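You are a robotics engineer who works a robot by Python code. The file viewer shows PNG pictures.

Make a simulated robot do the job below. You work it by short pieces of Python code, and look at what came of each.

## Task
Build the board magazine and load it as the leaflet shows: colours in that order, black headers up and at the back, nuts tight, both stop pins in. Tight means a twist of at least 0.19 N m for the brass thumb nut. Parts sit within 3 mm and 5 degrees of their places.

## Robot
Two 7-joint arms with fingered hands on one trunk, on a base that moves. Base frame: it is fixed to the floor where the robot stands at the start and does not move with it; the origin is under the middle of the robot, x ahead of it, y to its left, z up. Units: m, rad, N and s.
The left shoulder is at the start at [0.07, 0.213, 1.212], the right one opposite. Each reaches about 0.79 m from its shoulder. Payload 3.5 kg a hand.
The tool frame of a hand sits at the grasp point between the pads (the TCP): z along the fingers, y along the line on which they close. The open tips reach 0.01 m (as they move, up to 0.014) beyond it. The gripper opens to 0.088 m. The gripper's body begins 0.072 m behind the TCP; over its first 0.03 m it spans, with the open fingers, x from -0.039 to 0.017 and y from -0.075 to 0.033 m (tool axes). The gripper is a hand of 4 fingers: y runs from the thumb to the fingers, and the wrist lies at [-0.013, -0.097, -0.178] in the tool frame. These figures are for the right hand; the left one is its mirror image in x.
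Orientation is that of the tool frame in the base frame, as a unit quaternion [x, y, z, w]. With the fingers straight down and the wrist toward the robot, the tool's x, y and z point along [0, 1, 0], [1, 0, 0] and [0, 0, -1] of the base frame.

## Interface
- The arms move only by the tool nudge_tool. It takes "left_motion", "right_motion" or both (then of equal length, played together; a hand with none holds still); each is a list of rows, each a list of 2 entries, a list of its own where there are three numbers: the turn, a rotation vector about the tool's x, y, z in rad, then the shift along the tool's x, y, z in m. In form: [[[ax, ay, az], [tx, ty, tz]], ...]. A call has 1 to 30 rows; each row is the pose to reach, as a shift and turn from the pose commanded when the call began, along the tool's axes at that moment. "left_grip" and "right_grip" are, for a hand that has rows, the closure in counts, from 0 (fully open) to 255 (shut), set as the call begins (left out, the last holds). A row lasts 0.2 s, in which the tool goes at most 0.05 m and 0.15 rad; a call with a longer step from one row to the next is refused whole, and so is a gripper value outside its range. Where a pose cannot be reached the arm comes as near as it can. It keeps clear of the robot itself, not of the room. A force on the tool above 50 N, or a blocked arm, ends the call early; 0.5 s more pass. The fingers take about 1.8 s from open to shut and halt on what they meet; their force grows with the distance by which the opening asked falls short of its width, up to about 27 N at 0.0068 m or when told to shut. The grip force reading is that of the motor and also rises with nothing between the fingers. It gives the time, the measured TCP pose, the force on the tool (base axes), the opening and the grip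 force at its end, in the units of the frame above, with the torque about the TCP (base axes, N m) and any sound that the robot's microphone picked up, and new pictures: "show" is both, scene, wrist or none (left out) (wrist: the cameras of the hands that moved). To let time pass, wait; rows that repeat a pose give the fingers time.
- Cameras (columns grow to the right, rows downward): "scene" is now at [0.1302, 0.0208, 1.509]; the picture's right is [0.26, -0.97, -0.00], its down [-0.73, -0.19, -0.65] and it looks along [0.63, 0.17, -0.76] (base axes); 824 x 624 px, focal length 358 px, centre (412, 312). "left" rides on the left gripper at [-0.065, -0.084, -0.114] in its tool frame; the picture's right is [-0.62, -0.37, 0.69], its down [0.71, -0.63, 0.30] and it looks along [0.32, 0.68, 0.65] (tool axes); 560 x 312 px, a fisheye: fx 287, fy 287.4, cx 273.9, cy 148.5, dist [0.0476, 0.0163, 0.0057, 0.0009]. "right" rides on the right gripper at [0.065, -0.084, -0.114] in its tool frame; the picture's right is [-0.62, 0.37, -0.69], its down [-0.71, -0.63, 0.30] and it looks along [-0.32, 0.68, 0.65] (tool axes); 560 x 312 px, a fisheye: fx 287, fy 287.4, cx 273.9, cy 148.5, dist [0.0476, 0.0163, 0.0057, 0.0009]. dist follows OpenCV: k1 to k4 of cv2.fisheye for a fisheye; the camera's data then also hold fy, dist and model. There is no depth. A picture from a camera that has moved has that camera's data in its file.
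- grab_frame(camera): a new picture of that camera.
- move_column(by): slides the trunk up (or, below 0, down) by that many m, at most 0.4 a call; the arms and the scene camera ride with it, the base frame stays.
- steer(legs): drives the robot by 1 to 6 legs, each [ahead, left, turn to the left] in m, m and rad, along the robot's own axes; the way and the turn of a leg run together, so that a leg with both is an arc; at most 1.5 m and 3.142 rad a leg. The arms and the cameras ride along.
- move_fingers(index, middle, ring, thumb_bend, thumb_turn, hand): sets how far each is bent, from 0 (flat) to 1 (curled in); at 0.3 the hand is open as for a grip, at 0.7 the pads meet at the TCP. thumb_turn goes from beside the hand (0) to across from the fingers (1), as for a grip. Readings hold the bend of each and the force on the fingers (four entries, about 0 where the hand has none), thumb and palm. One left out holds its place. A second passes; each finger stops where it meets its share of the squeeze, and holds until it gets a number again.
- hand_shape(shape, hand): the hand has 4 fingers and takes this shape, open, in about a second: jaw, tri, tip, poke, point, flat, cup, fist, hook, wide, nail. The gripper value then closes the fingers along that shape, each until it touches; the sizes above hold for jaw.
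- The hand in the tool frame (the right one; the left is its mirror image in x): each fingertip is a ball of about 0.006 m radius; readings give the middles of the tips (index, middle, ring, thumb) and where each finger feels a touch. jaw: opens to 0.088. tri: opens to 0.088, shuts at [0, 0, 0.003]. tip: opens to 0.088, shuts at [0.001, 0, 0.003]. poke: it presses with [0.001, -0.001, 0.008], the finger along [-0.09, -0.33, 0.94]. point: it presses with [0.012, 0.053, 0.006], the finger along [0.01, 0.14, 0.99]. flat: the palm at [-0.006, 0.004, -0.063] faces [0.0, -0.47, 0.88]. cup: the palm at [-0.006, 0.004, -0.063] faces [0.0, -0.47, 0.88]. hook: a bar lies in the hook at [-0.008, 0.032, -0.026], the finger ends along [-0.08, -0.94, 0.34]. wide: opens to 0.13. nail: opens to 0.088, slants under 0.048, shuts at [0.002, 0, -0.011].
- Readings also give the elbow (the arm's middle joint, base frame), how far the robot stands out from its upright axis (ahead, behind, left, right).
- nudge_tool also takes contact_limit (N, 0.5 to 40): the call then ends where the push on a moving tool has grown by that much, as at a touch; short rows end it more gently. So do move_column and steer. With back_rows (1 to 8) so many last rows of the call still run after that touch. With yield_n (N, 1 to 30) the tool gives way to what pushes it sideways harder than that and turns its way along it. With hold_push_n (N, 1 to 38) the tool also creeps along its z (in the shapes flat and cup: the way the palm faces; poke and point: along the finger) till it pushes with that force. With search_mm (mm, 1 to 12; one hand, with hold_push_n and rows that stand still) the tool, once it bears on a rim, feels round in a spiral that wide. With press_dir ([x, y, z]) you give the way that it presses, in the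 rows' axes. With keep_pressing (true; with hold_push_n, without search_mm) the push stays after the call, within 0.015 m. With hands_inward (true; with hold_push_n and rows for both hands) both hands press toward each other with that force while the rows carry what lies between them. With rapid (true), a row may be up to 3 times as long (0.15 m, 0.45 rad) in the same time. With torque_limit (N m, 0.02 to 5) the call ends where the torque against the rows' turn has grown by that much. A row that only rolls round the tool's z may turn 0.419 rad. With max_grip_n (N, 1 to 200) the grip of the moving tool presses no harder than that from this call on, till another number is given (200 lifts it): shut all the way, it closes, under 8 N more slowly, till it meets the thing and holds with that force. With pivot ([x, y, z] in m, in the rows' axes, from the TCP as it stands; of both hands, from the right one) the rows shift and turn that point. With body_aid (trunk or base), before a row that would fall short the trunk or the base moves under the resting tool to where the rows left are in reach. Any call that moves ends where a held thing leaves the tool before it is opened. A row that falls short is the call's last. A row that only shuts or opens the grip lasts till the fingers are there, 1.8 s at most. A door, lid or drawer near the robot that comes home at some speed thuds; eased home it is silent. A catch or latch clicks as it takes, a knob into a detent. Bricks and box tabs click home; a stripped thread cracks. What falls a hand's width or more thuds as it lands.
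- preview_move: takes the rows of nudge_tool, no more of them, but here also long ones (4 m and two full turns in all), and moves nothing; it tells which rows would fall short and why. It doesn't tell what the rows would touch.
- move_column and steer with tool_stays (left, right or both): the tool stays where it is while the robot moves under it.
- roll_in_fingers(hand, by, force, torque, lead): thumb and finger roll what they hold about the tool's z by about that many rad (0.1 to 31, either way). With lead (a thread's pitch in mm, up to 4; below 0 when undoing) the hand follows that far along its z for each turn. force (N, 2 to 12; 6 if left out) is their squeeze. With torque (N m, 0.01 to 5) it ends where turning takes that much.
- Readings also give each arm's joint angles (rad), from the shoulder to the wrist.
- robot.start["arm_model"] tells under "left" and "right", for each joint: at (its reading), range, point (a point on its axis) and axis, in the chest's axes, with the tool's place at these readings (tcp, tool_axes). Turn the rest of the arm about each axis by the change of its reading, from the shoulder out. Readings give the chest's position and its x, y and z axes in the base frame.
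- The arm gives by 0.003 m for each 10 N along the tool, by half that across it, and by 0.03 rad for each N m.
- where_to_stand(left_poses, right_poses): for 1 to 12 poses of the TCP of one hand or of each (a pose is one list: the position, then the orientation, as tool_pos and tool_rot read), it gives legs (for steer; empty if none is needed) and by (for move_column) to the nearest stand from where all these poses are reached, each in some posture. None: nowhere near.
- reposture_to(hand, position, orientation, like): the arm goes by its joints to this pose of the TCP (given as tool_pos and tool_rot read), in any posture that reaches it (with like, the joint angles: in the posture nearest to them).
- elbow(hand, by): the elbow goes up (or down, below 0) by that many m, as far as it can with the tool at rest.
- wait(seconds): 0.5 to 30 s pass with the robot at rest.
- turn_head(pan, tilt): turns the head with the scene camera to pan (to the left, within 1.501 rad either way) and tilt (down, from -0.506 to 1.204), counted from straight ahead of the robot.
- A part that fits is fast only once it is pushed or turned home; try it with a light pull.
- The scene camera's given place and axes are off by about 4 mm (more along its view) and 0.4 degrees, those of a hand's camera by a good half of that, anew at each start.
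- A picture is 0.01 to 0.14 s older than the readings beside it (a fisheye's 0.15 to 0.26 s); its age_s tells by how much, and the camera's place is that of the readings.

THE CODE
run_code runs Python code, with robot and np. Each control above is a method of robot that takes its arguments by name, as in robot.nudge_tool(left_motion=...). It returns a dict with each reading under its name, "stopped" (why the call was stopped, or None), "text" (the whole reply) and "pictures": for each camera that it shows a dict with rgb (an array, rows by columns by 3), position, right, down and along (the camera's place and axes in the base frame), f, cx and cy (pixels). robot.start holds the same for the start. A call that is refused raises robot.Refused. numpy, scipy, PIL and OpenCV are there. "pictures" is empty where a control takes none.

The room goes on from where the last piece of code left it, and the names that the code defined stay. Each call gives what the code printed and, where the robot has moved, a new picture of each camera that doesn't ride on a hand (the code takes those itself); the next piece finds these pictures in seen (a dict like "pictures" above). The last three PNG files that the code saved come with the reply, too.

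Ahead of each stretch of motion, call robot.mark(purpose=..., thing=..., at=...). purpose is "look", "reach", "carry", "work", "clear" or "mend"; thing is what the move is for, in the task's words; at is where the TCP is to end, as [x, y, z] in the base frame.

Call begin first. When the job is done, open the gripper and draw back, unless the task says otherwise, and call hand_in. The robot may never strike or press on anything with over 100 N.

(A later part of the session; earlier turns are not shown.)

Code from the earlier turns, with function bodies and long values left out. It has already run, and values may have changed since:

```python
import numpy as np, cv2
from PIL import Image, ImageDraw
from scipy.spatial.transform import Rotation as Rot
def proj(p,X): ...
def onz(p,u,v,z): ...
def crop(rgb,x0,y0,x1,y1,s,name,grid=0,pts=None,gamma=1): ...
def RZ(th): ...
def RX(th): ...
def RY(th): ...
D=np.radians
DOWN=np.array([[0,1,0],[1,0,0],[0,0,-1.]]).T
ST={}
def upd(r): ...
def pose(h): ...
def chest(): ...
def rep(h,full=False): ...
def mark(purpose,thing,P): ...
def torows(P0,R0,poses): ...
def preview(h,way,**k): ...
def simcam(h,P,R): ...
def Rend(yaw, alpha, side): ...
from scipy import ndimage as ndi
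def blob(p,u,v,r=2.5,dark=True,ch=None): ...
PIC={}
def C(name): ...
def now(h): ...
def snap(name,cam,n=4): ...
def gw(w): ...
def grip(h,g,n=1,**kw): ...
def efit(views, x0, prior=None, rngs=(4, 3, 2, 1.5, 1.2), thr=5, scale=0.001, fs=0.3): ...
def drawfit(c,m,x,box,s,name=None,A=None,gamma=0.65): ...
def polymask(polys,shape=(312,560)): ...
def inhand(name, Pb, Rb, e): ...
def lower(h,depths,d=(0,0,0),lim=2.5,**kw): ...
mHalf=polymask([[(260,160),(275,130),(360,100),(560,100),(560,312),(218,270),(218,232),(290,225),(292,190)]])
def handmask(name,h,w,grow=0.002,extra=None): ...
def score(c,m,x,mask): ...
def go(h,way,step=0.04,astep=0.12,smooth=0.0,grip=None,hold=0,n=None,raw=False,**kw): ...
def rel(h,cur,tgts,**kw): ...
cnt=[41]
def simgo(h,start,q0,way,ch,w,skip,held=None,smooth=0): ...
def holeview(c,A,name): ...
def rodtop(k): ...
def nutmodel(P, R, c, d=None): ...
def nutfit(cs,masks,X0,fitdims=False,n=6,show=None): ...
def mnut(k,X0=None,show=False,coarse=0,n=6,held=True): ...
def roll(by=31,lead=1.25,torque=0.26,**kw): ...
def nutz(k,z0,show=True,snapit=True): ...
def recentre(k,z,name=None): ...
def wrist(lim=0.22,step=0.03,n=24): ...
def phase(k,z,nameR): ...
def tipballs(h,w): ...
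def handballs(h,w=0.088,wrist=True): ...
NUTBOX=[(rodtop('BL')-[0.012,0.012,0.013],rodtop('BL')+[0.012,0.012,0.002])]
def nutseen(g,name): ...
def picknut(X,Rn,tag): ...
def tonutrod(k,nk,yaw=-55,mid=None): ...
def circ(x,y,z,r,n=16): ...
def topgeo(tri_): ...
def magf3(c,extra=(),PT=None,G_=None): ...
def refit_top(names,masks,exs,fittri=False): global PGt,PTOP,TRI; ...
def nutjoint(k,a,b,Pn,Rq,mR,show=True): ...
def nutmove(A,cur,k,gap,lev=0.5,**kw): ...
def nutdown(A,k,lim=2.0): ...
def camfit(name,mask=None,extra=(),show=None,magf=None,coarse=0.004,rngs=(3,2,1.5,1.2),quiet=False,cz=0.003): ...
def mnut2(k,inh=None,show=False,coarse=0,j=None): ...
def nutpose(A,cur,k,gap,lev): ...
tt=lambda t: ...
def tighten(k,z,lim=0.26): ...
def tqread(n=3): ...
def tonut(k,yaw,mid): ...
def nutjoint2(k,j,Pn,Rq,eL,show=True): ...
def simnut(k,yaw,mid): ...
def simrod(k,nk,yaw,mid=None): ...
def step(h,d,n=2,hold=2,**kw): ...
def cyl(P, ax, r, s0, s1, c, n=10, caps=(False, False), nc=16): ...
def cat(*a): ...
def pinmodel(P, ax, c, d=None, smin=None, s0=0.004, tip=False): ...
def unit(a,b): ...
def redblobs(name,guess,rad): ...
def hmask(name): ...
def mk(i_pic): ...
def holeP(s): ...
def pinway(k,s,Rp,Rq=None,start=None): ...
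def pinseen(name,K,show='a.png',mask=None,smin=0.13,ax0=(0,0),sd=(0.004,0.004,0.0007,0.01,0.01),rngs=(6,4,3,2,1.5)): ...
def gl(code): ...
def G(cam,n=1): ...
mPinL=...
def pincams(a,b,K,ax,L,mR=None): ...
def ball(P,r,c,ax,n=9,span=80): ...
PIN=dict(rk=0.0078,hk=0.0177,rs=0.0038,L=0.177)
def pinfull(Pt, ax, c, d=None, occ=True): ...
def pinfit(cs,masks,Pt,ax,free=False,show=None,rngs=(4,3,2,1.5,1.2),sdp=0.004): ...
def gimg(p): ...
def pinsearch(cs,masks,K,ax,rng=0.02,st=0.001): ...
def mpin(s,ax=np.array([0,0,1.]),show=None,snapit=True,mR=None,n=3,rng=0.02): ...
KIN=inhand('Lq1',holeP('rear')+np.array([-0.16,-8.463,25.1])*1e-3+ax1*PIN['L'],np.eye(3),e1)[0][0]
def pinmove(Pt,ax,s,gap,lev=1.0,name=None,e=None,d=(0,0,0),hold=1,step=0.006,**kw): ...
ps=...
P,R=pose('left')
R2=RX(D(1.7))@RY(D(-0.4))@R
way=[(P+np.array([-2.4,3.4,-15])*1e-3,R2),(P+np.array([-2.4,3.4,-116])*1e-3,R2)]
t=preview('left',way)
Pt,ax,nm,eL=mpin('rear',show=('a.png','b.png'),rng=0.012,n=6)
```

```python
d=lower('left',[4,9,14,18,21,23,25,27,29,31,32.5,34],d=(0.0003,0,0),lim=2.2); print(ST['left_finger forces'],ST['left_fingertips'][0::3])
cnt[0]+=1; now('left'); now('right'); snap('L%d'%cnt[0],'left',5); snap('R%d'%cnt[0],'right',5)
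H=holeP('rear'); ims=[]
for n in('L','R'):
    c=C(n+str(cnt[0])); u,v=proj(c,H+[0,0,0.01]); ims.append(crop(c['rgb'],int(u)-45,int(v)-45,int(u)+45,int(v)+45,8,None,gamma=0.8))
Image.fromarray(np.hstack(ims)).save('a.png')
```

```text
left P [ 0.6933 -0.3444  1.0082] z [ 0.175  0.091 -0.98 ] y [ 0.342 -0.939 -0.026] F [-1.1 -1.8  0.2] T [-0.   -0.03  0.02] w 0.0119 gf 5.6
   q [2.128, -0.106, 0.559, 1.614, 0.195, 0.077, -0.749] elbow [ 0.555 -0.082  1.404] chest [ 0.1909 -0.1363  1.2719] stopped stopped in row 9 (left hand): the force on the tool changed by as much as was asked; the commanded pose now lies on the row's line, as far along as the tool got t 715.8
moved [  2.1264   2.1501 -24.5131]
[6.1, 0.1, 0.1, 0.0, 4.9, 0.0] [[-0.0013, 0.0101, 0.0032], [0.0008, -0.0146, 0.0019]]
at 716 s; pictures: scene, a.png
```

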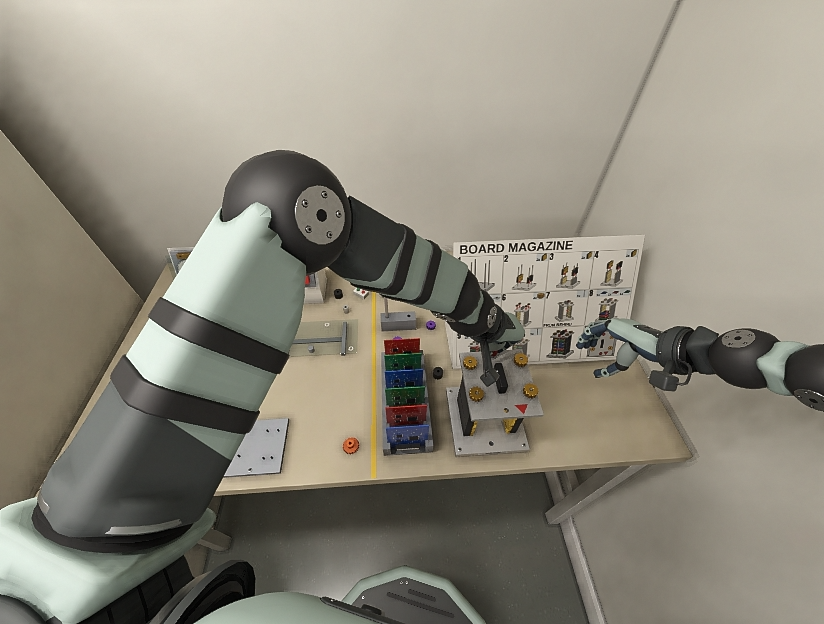

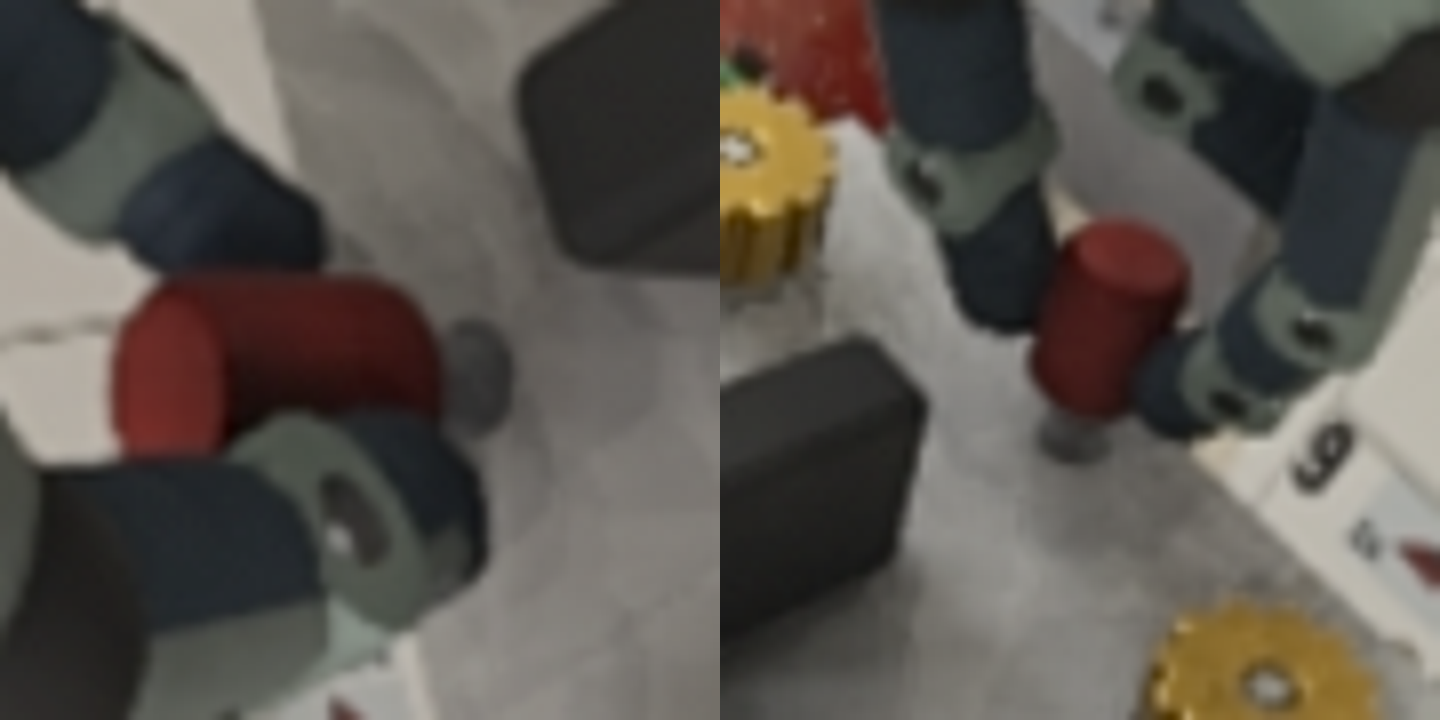

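```python
def mpin2(s,show=None,snapit=False,mR=None,n=5,dz=0):
    # pin deep in the top plate: it passes through the hole, only the knob and a stub show
    if snapit: cnt[0]+=1; now('left'); now('right'); snap('L%d'%cnt[0],'left',n); snap('R%d'%cnt[0],'right',n)
    a,b='L%d'%cnt[0],'R%d'%cnt[0]; P,R=PIC[a]['tool']; K=P+R@KIN; z=np.array([0,0,1.]); H=holeP(s)
    mR=(mHalf if mR is None else mR); ((cL,eL),(cR,eR)),ms=pincams(a,b,K,z,0.03,mR|handmask(b,'left',0.016,grow=0.003)); P1,R1=inhand(a,K,np.eye(3),eL)[1]; K=P1+R1@KIN+[0,0,dz]
    # x: knob height, offset at the plate's middle, lean
    def pp(x): ax=unit(x[3],x[4]); M=H+[x[1],x[2],-0.004]; return M+ax*((K[2]+x[0]-M[2])/ax[2]-PIN['L']),ax
    m=lambda x,c: pinfull(*pp(x),c,dict(PIN,rk=PIN['rk']+x[5],hk=PIN['hk']+x[6])); sd=np.array([0.002,0.0005,0.0005,0.05,0.05,0.0003,0.0005]); out=[]
    for l in[(0,0),(0.04,0.04),(0.04,-0.04),(-0.04,0.04),(-0.04,-0.04)]:
        x,info=efit([(cL,m,mPinL,1),(cR,m,mR,1)],np.r_[0,0,0,l,0,0],prior=lambda x:x/sd,rngs=(3,2,1.5,1.2),thr=3); out.append((score(cL,m,x,mPinL)+score(cR,m,x,mR),x,info))
    out.sort(key=lambda o:-o[0]); sc,x,info=out[0]; Pt,ax=pp(x); print([round(o[0]) for o in out],(x*1000).round(2),'sd',(info['sd']*1000).round(2))
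    print('tip',((Pt-H)*1000).round(2),'lean',np.degrees(ax[:2]).round(2),'knob',((Pt+ax*(PIN['L']-0.009)-H)*1000).round(2),'hand would have it at',((P1+R1@KIN-H)*1000).round(2))
    if show:
        ims=[]
        for i,c in enumerate((cL,cR)):
            u,v=proj(c,K-[0,0,0.012]); ims.append(np.array(drawfit(c,m,x,(int(u)-36,int(v)-36,int(u)+36,int(v)+36),10,None,info['A'][i])))
        Image.fromarray(np.hstack(ims)).save(show)
    return Pt,ax
Pt,ax=mpin2('rear','a.png')
```

```text
L114 n [158] med 0.104 [ 0.4 -0.4 -0.   0.5  1.1  2. ]
R114 n [338] med 0.14 [-0.3  1.   0.9 -0.9 -0.5  1.5]
[31, 31, 29, 28, 27] [  1.01  -0.84   0.09 107.92  50.64  -0.53   0.01] sd [ 0.21  0.31  0.24 14.87 13.51  0.18  0.25]
tip [ -16.66   -7.34 -150.65] lean [6.14 2.88] knob [ 1.49  1.18 17.55] hand would have it at [ 0.9   0.88 25.48]
at 716 s; pictures: a.png
```

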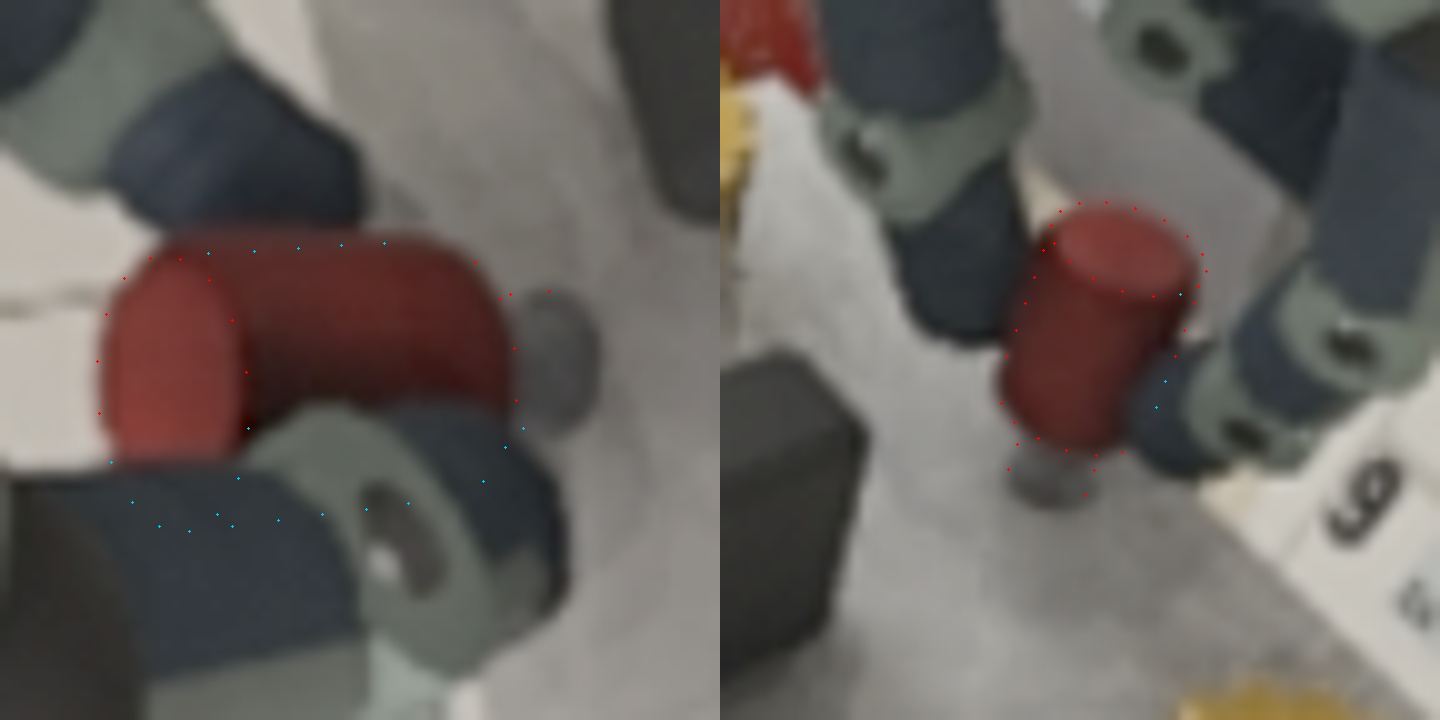

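```python
CAMR=np.array([0.065,-0.084,-0.114]); Hb=holeP('rear')-[0,0,0.152]
for campos,yaw,pit in [((0.49,-0.385,0.98),0,25),((0.49,-0.385,0.98),-10,25),((0.48,-0.385,0.985),-10,30),((0.49,-0.38,0.985),-15,25),((0.50,-0.38,0.995),-10,20)]:
    R=RZ(D(yaw))@RY(D(-pit))@DOWN; P=np.array(campos)-R@CAMR; P0,R0=pose('right')
    way=[((P0+P)/2+[-0.01,-0.02,0],Rot.from_matrix([R0,R]).mean().as_matrix()),(P,R)]
    q,me,mm,res,pts=simgo('right',(P0,R0),ST['right_joint angles'],way,chest(),0.04,[],smooth=0.7)
    c=simcam('right',P,R); print(campos,yaw,pit,P.round(3),q.round(2),me,mm,{a:b[0] for a,b in res.items() if b[0]<0.05},proj(c,np.array([Hb,Hb+[0,0,0.1]])).round(0).tolist(),preview('right',way)[:40])
```

```text
(0.49, -0.385, 0.98) 0 25 [ 0.614 -0.45   0.912] [ 1.66  0.62  0.33  1.95 -0.76  0.8  -1.47] 0.0002 0.52 {'tplate': 0.024, 'colR': 0.031, 'nutFR': 0.026, 'nutBR': 0.048, 'rodFR': 0.035} [[117.0, 97.0], [202.0, 9.0]] every row is in reach
right fingertips a
(0.49, -0.385, 0.98) -10 25 [ 0.601 -0.471  0.912] [ 1.65  0.61  0.3   1.99 -0.81  0.99 -1.44] 0.0002 0.46 {'tplate': 0.039, 'nutFR': 0.047} [[82.0, 69.0], [165.0, -29.0]] every row is in reach
right fingertips a
(0.48, -0.385, 0.985) -10 30 [ 0.596 -0.472  0.928] [ 1.56  0.67  0.33  2.02 -1.12  0.96 -1.76] 0.0002 0.34 {'tplate': 0.043, 'nutFR': 0.049} [[65.0, 86.0], [144.0, -7.0]] every row is in reach
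right fingertips a
(0.49, -0.38, 0.985) -15 25 [ 0.593 -0.475  0.917] [ 1.67  0.58  0.27  2.04 -0.85  1.11 -1.4 ] 0.0001 0.42 {'tplate': 0.042} [[65.0, 64.0], [146.0, -37.0]] every row is in reach
right fingertips a
(0.5, -0.38, 0.995) -10 20 [ 0.605 -0.464  0.917] [ 1.78  0.57  0.32  2.03 -0.43  0.98 -1.09] 0.0001 0.46 {'tplate': 0.032, 'colR': 0.045, 'nutFR': 0.04, 'rodFR': 0.049} [[91.0, 72.0], [170.0, -24.0]] every row is in reach
right fingertips a
at 716 s; pictures: scene
```

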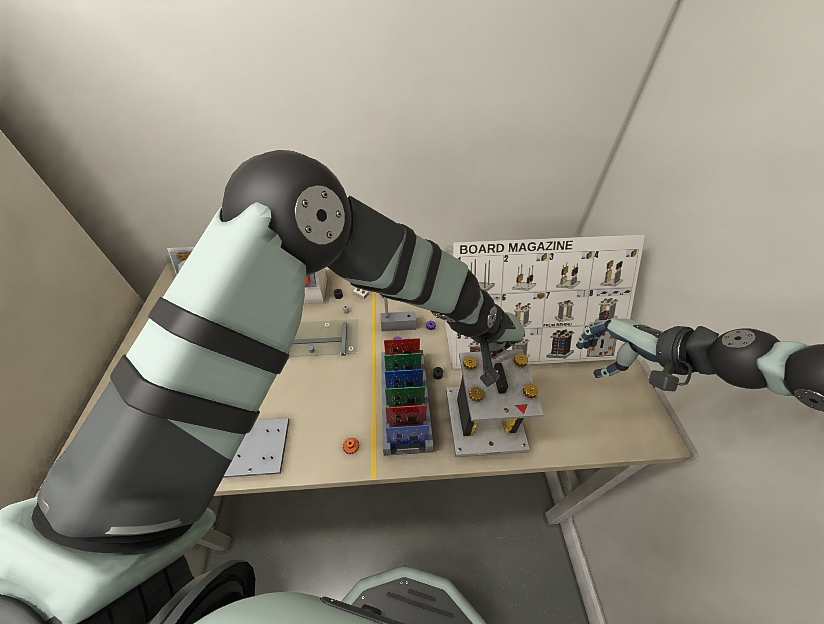

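```python
R=RZ(D(-3))@RY(D(-27))@DOWN; P=np.array((0.483,-0.385,0.985))-R@CAMR; P0,R0=pose('right')
way=[((P0+P)/2+[-0.01,-0.02,0],Rot.from_matrix([R0,R]).mean().as_matrix()),(P,R)]
q,me,mm,res,pts=simgo('right',(P0,R0),ST['right_joint angles'],way,chest(),0.04,[],smooth=0.7); print({a:b[0] for a,b in res.items() if b[0]<0.05}); assert preview('right',way).startswith('every')
mark('look','rear stop pin',P); go('right',way,step=0.025,smooth=0.7,raw=True,hold=2); rep('right'); rep('left')
cnt[0]+=1; now('left'); now('right'); snap('L%d'%cnt[0],'left',5); snap('R%d'%cnt[0],'right',6); crop(PIC['R%d'%cnt[0]]['rgb'],0,0,560,312,3,'a.png',gamma=0.8)
```

```text
{'tplate': 0.03, 'colR': 0.038, 'nutFR': 0.033, 'rodFR': 0.043}
right P [ 0.6078 -0.4555  0.9229] z [ 0.453 -0.024 -0.891] y [ 0.89  -0.042  0.453] F [ 1.4  0.1 -0.5] T [-0.01  0.    0.02] w 0.0397 gf 0.1
   q [1.641, 0.644, 0.316, 2.0, -0.895, 0.862, -1.592] elbow [ 0.36  -0.597  1.26 ] chest [ 0.1907 -0.1361  1.272 ] stopped None t 718.4
left P [ 0.6934 -0.3443  1.0082] z [ 0.175  0.091 -0.98 ] y [ 0.342 -0.939 -0.026] F [ 0.1 -0.3  1. ] T [-0.02 -0.    0.03] w 0.012 gf 6.2
   q [2.128, -0.106, 0.559, 1.614, 0.195, 0.077, -0.749] elbow [ 0.555 -0.082  1.404] chest [ 0.1907 -0.1361  1.272 ] stopped None t 718.4
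at 718 s; pictures: scene, a.png
```

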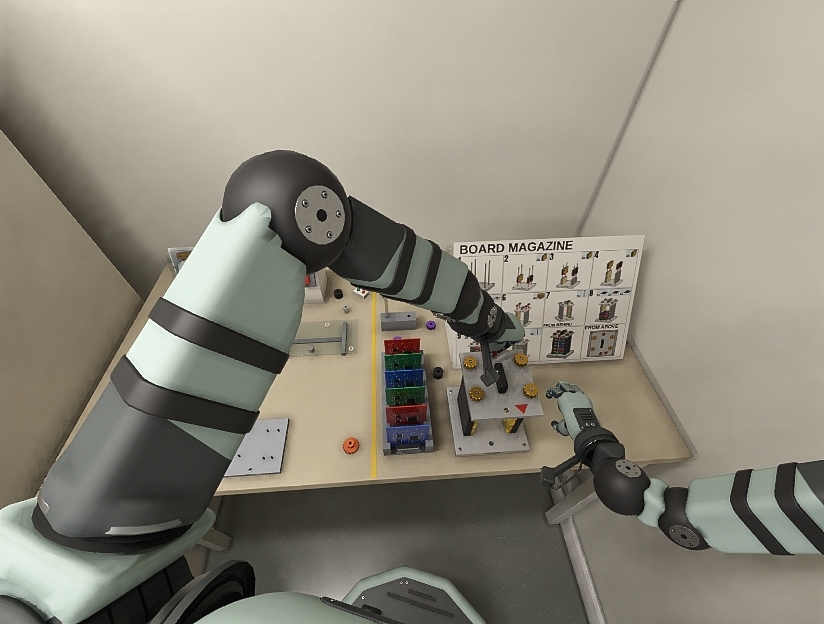

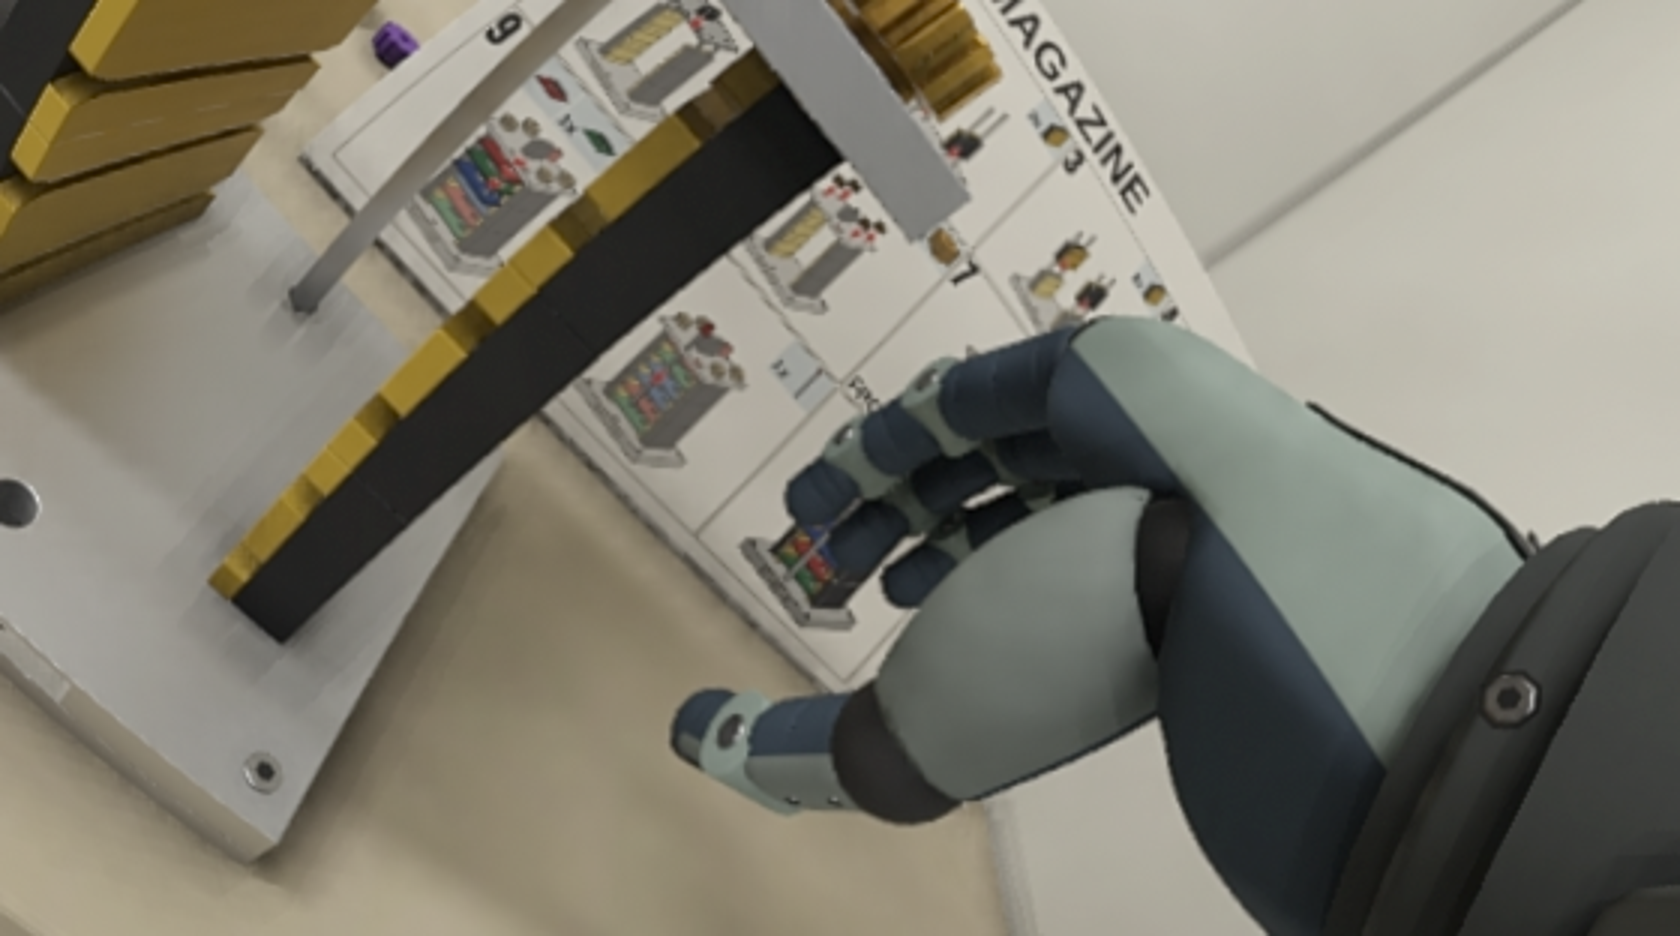

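```python
def tipseen(s,name,g=(0,0),ztip=None,show='a.png',mask=None):
    H=holeP(s); Hb=H-[0,0,0.152]; M=H-[0,0,0.004]; mask=mHalf if mask is None else mask
    m0=mask.copy(); c=C(name); Pt=Hb+[g[0],g[1],0]
    for p_ in proj(c,np.array([Pt+(M-Pt)*t for t in np.linspace(0,1,30)])): cv2.circle(m0,(int(p_[0]),int(p_[1])),14,1,-1)
    c,e=camfit(name,m0,NUTBOX); z0=0 if ztip is None else ztip
    def pp(x): Pt=Hb+[x[0],x[1],z0+x[2]]; a=M+[x[3],x[4],0]-Pt; return Pt,a/np.linalg.norm(a)
    m=lambda x,c: pinfull(*pp(x),c); sd=np.array([0.02,0.02,0.0003,0.0004,0.0004]); G_=gimg(c); cand=[]
    for du in np.arange(-0.02,0.0201,0.001):
        for dv in np.arange(-0.012,0.0121,0.001):
            X,T,V=m([du,dv,0,0,0],c); uv=proj(c,X[V]); cand.append((ndi.map_coordinates(G_,[uv[:,1],uv[:,0]],order=1).sum(),du,dv))
    sc,du,dv=max(cand); x,info=efit([(c,m,mask,1)],[du,dv,0,0,0],prior=lambda x:x/sd,rngs=(2,1.5,1.2),thr=3)
    print('tip from the hole',(x*1000).round(2),'sd',(info['sd']*1000).round(2),info['n'],round(info['med'],2))
    if show:
        th=np.linspace(0,6.28,20); both=lambda x,c: cat(m(x,c),(Hb+0.0042*np.c_[np.cos(th),np.sin(th),0*th],np.c_[-np.sin(th),np.cos(th),0*th],np.ones(20,bool))); u,v=proj(c,Hb)
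        drawfit(c,both,x,(max(0,int(u)-40),max(0,int(v)-60),int(u)+60,int(v)+30),10,show)
    return x,c
x,cR=tipseen('rear','R%d'%cnt[0],(-0.01,-0.004))
```

```text
R115 n [74] med 0.23 [ 0.2  1.7  2.3 -6.7  5.5 -1.9]
tip from the hole [-3.84  0.09  0.09 -0.2   1.74] sd [0.52 0.14 0.3  0.41 0.12] [79] 0.11
at 718 s; pictures: a.png
```

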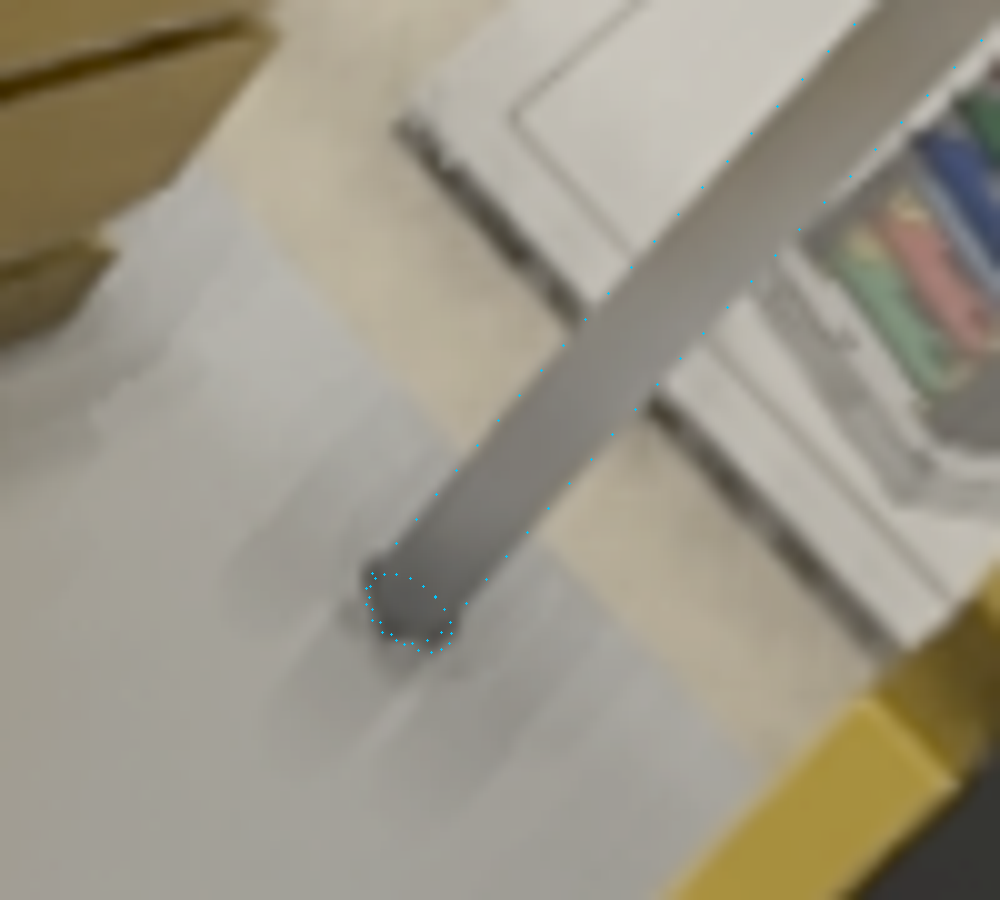

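```python
mark('work','rear stop pin',holeP('rear')+[0,0,0.009])
P,R=pose('left'); ps=[(P+np.array(d)*1e-3,R) for d in [(-0.5,-0.3,0),(-1.0,-0.6,-0.2),(-1.5,-0.9,-0.5),(-1.9,-1.2,-1.0),(-2.0,-1.3,-2),(-2.0,-1.3,-3.5),(-2.0,-1.3,-5),(-2.0,-1.3,-6.5),(-2,-1.3,-8),(-2,-1.3,-9.5)]]
upd(robot.nudge_tool(left_motion=torows(P,R,ps),contact_limit=2.5)); rep('left'); print(ST['left_finger forces'],ST['left_fingertips'][0::3]); print(now('left')[0]-P)
cnt[0]+=1; now('left'); now('right'); snap('L%d'%cnt[0],'left',5); snap('R%d'%cnt[0],'right',6)
def twoview(s):
    H=holeP(s); ims=[]
    for n,X in(('L',H+[0,0,0.01]),('R',H-[0,0,0.14])):
        c=C(n+str(cnt[0])); u,v=proj(c,X); u=max(u,45); v=min(max(v,45),267); ims.append(crop(c['rgb'],int(u)-45,int(v)-45,int(u)+45,int(v)+45,8,None,gamma=0.8))
    Image.fromarray(np.hstack(ims)).save('a.png')
twoview('rear')
```

```text
left P [ 0.6917 -0.3458  1.0069] z [ 0.177  0.091 -0.98 ] y [ 0.342 -0.939 -0.025] F [0.8 0.9 0.2] T [ 0.02 -0.03  0.  ] w 0.0112 gf 5.8
   q [2.126, -0.113, 0.562, 1.609, 0.201, 0.075, -0.744] elbow [ 0.555 -0.08   1.405] chest [ 0.1907 -0.1355  1.272 ] stopped stopped in row 7 (left hand): the force on the tool changed by as much as was asked; the commanded pose now lies on the row's line, as far along as the tool got t 720.3
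[4.9, 0.1, 0.0, 0.1, 5.5, 0.0] [[-0.0012, 0.0096, 0.0031], [-0.0007, -0.0139, 0.0016]]
[-0.0017 -0.0003 -0.0002]
at 720 s; pictures: scene, a.png
```

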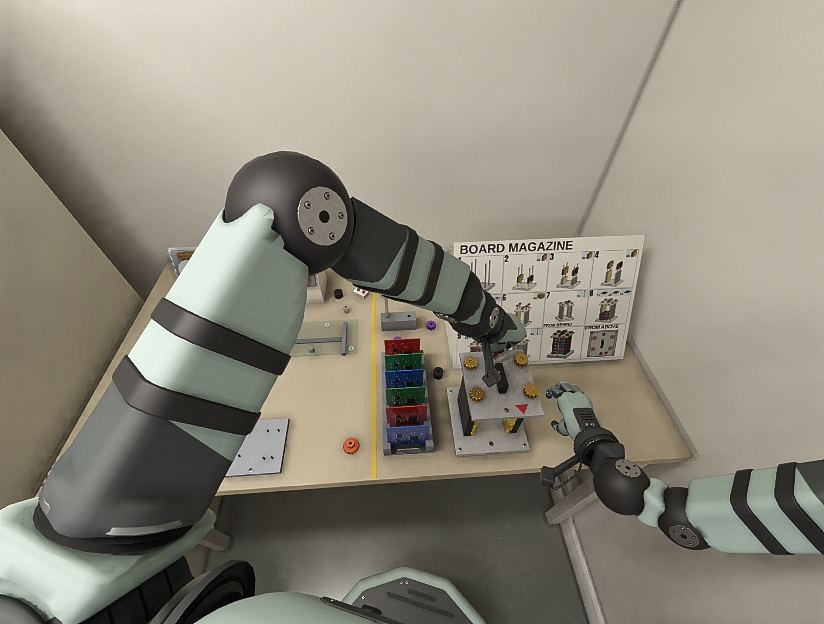

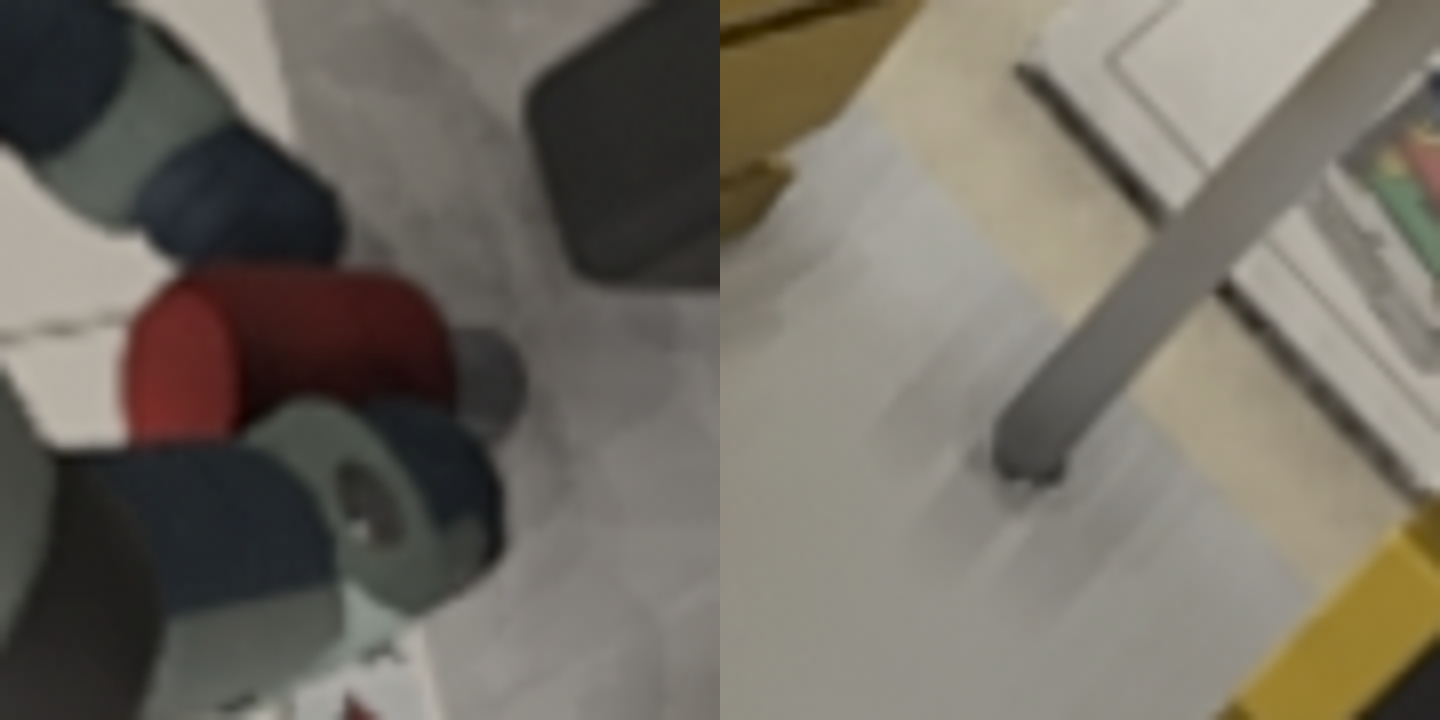

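```python
P,R=pose('left'); ps=[(P+np.array(d)*1e-3,RY(D(-a))@R) for d,a in [((-0.5,0.1,0.1),0.3),((-1.0,0.2,0.1),0.6),((-1.5,0.3,-0.2),0.8),((-1.5,0.3,-0.6),0.8),((-1.5,0.3,-1.0),0.8),((-1.5,0.3,-1.0),0.8)]]
upd(robot.nudge_tool(left_motion=torows(P,R,ps),contact_limit=3)); rep('left'); print(ST['left_finger forces'],ST['left_fingertips'][0::3]); print(now('left')[0]-P)
cnt[0]+=1; now('left'); now('right'); snap('L%d'%cnt[0],'left',5); snap('R%d'%cnt[0],'right',6); twoview('rear')
```

```text
left P [ 0.6876 -0.3469  1.0064] z [ 0.193  0.091 -0.977] y [ 0.347 -0.938 -0.019] F [-2.1 -1.3 -0.8] T [0.   0.01 0.  ] w 0.0088 gf 4.6
   q [2.135, -0.122, 0.564, 1.634, 0.209, 0.106, -0.735] elbow [ 0.552 -0.087  1.408] chest [ 0.1903 -0.1367  1.2727] stopped stopped in row 6 (left hand): the force on the tool changed by as much as was asked; the commanded pose now lies on the row's line, as far along as the tool got t 722.1
[1.5, 0.1, 0.1, 0.1, 1.7, 0.0] [[-0.002, 0.0043, 0.0025], [-0.002, -0.0087, 0.0014]]
[-0.003  -0.     -0.0007]
at 722 s; pictures: scene, a.png
```

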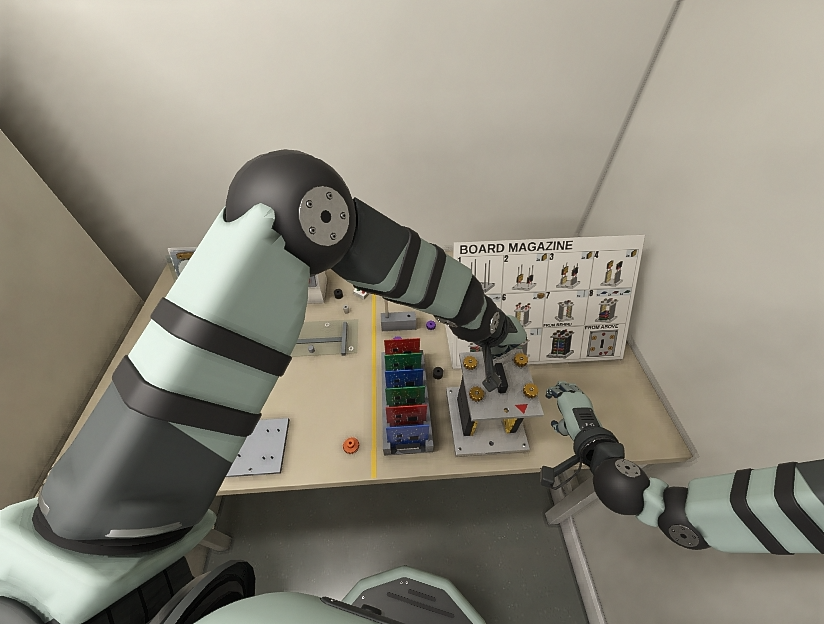

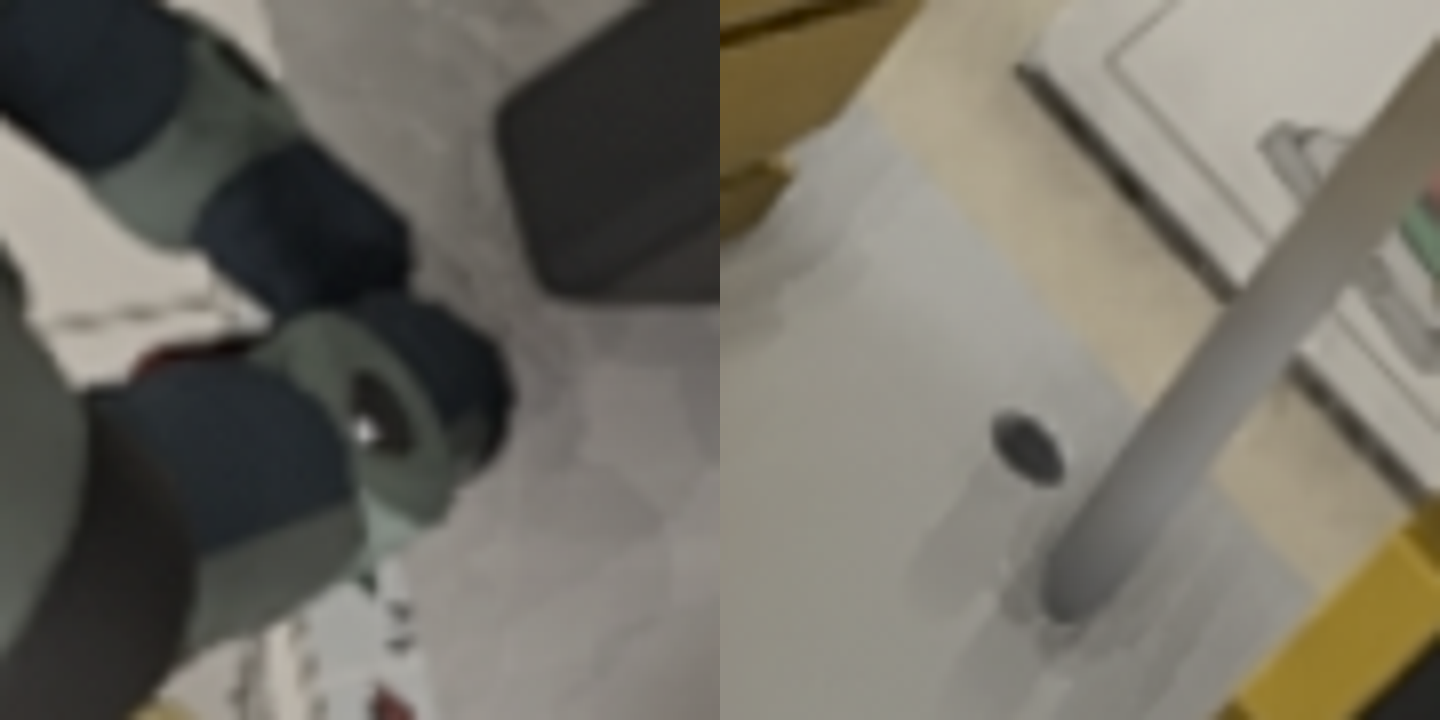

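```python
mark('mend','rear stop pin',holeP('rear')+[0,0,0.05])
grip('left',gw(0.032),max_grip_n=200); rep('left')
P,R=pose('left'); Rt=Rend(D(20),D(4),-1); H=holeP('rear')
way=[(P+[0,0,0.02],R),(H+[0.002,0.001,0.052],Rt)]; assert preview('left',way).startswith('every')
go('left',way,step=0.015,astep=0.06,raw=True,smooth=0.5)
upd(robot.hand_shape(shape='tri',hand='left')); rep('left'); print(ST['left_shape'],ST['left_fingertips'])
grip('left',gw(0.036)); rep('left'); print(ST['left_fingertips'])
cnt[0]+=1; now('left'); now('right'); snap('L%d'%cnt[0],'left',5); snap('R%d'%cnt[0],'right',6); twoview('rear'); crop(PIC['L%d'%cnt[0]]['rgb'],180,80,500,312,4,'b.png',gamma=0.8)
```

```text
left P [ 0.6882 -0.3457  1.0075] z [ 0.193  0.091 -0.977] y [ 0.347 -0.938 -0.019] F [-0.5 -0.5  0.2] T [ 0.02 -0.02  0.  ] w 0.0326 gf 0.1
   q [2.135, -0.122, 0.564, 1.634, 0.209, 0.106, -0.737] elbow [ 0.552 -0.087  1.408] chest [ 0.1909 -0.1364  1.2727] stopped None t 723.4
left P [ 0.6959 -0.344   1.0383] z [ 0.066  0.02  -0.998] y [ 0.337 -0.941  0.004] F [-0.2 -0.  -0.7] T [-0.01  0.   -0.02] w 0.0844 gf 0.0
   q [2.162, -0.005, 0.579, 1.599, 0.12, -0.063, -0.757] elbow [ 0.559 -0.056  1.415] chest [ 0.1911 -0.1377  1.2713] stopped None t 725.6
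tri [[-0.0065, 0.0478, 0.0036], [0.0082, 0.0438, 0.0041], [0.0215, -0.0056, -0.0462], [0.0002, -0.0494, 0.0017]]
left P [ 0.696  -0.3439  1.0383] z [ 0.066  0.02  -0.998] y [ 0.337 -0.941  0.004] F [ 0.4 -0.1  0.2] T [0.02 0.02 0.  ] w 0.0347 gf 0.1
   q [2.162, -0.005, 0.579, 1.599, 0.12, -0.063, -0.757] elbow [ 0.559 -0.056  1.415] chest [ 0.1911 -0.1377  1.2713] stopped None t 727.3
[[-0.0073, 0.0242, 0.0034], [0.0082, 0.0239, 0.0028], [0.0215, -0.0056, -0.0462], [0.0, -0.0243, 0.0029]]
at 727 s; pictures: scene, a.png, b.png
```

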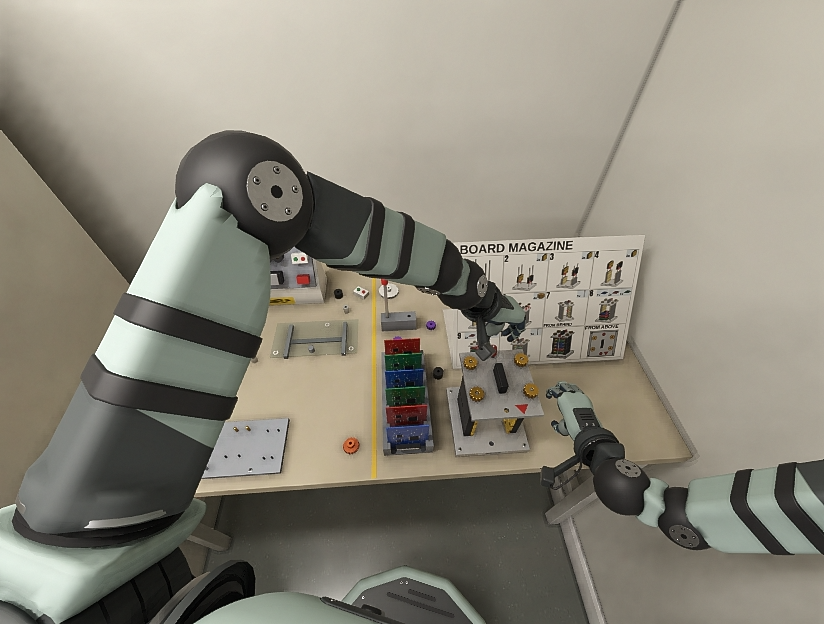

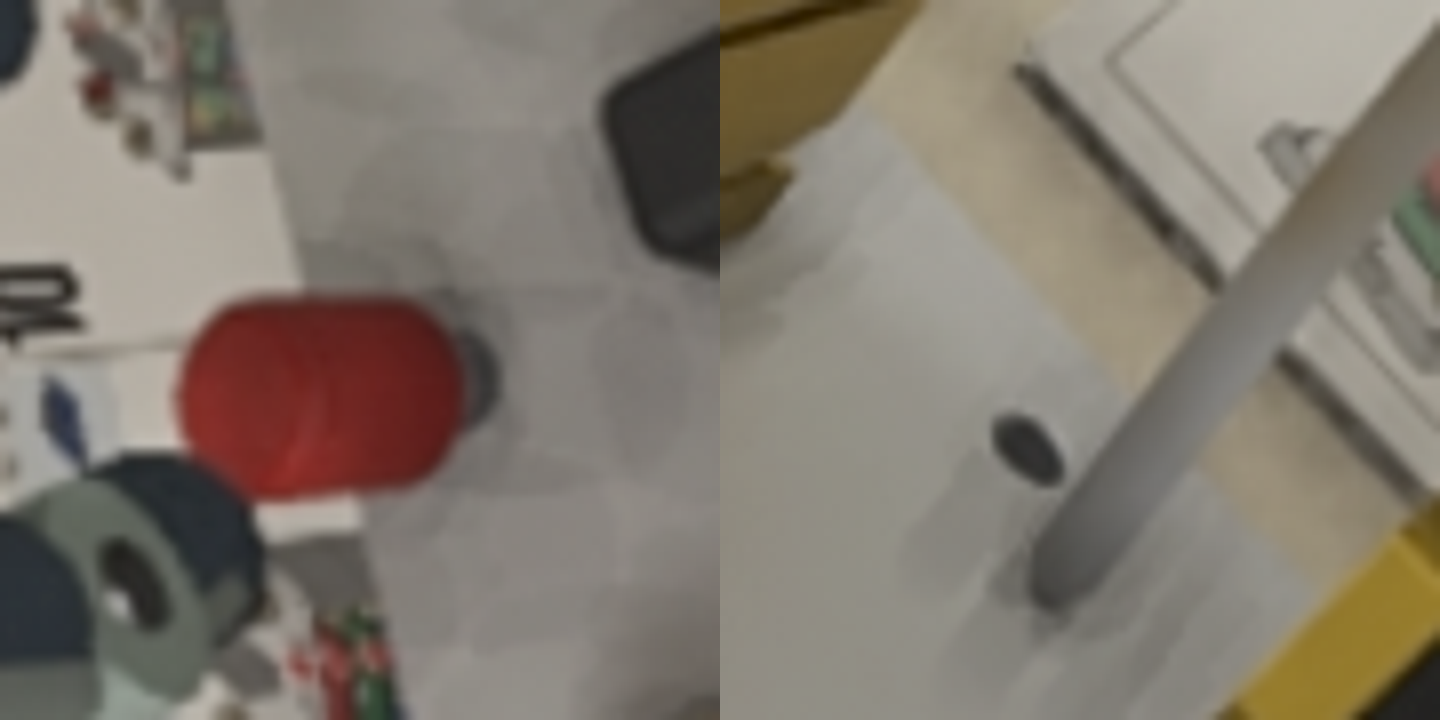

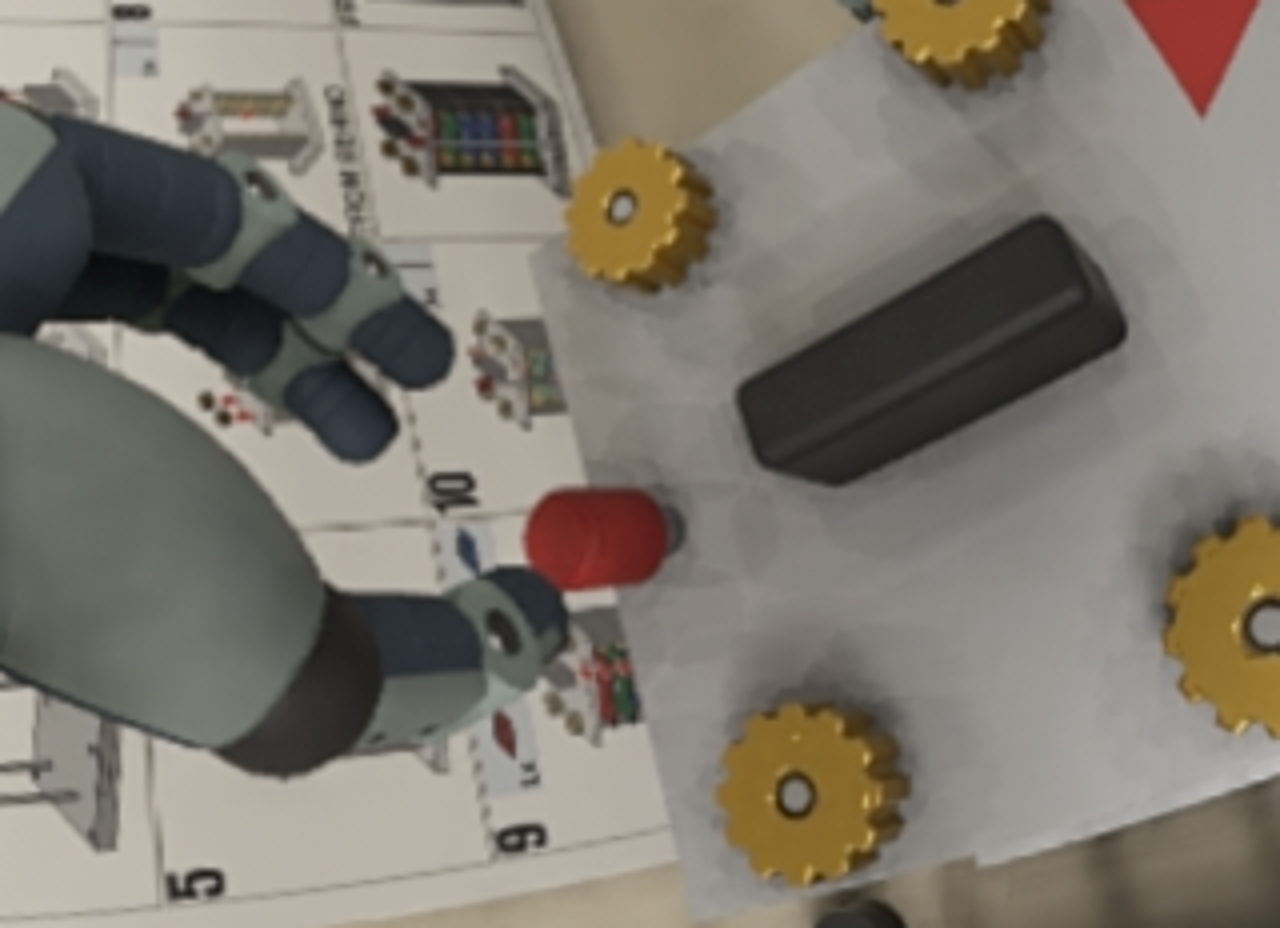

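```python
a,b='L%d'%cnt[0],'R%d'%cnt[0]; H=holeP('rear'); Hb=H-[0,0,0.152]
cR,eR=camfit(b,mHalf,NUTBOX,show=((0,0,280,312),3,'b.png')); uh=blob(PIC[b],*(proj(cR,Hb)),4); print('hole seen',uh,proj(cR,Hb),(onz(cR,*uh,Hb[2])-Hb)*1000); UH=np.array(uh)
u0,v0=proj(C(b),H-[0,0,0.14]); u0=int(u0)-45; v0=int(v0)-45; ut=(u0+(1047-720)/8-0.5,v0+604/8-0.5); Tp=onz(cR,*ut,Hb[2])-onz(cR,*uh,Hb[2]); print('tip',Tp*1000)
mTriL=polymask([[(0,0),(215,0),(262,135),(298,165),(298,200),(300,220),(322,220),(326,245),(280,312),(0,312)]])
def knobfit(name,s,Tp,mask,show='a.png'):
    H=holeP(s); Pt=H-[0,0,0.152]+Tp; ax=H-[0,0,0.004]-Pt; ax/=np.linalg.norm(ax); K=Pt+ax*PIN['L']
    c,e=camfit(name,mask,NUTBOX+[(K-[0.009,0.009,0.03],K+[0.009,0.009,0])])
    m=lambda x,c: cyl(K+x[:3],ax,0.0073+x[3],-0.0177-x[4],0,c,8,(True,True),24); sd=np.array([0.002,0.002,0.0006,0.0005,0.0005])
    x,info=efit([(c,m,None,1)],np.zeros(5),prior=lambda x:x/sd,rngs=(4,3,2,1.5,1.2),thr=3); K=K+x[:3]; print('knob top',(K-H)*1000,(x*1000).round(2),info['med'])
    u,v=proj(c,K); drawfit(c,m,x,(int(u)-30,int(v)-30,int(u)+50,int(v)+30),12,show,info['A'][0])
    return K,ax,inhand(name,K,np.eye(3),e)[1]
K,ax,cur=knobfit(a,'rear',Tp,mTriL); print(np.degrees(ax[:2]),cur[0]-H)
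```

```text
R118 n [96] med 0.127 [ 1.   2.4 -0.6 -8.1 -1.  -0.6]
hole seen (np.float64(100.85226010082864), np.float64(100.71893792081215)) [101.1471 100.555 ] [-0.4735  0.0183  0.    ]
tip [-15.6009 -14.3414   0.    ]
L118 n [205] med 0.107 [ 2.8 -0.6 -0.1  1.4  4.3 -0.8]
knob top [ 3.0773  3.3581 24.4562] [ 0.06  0.59 -0.14  0.51 -1.68] 0.16562557255238636
[5.9787 5.496 ] [ 0.0049 -0.0012  0.0513]
at 727 s; pictures: b.png, a.png
```

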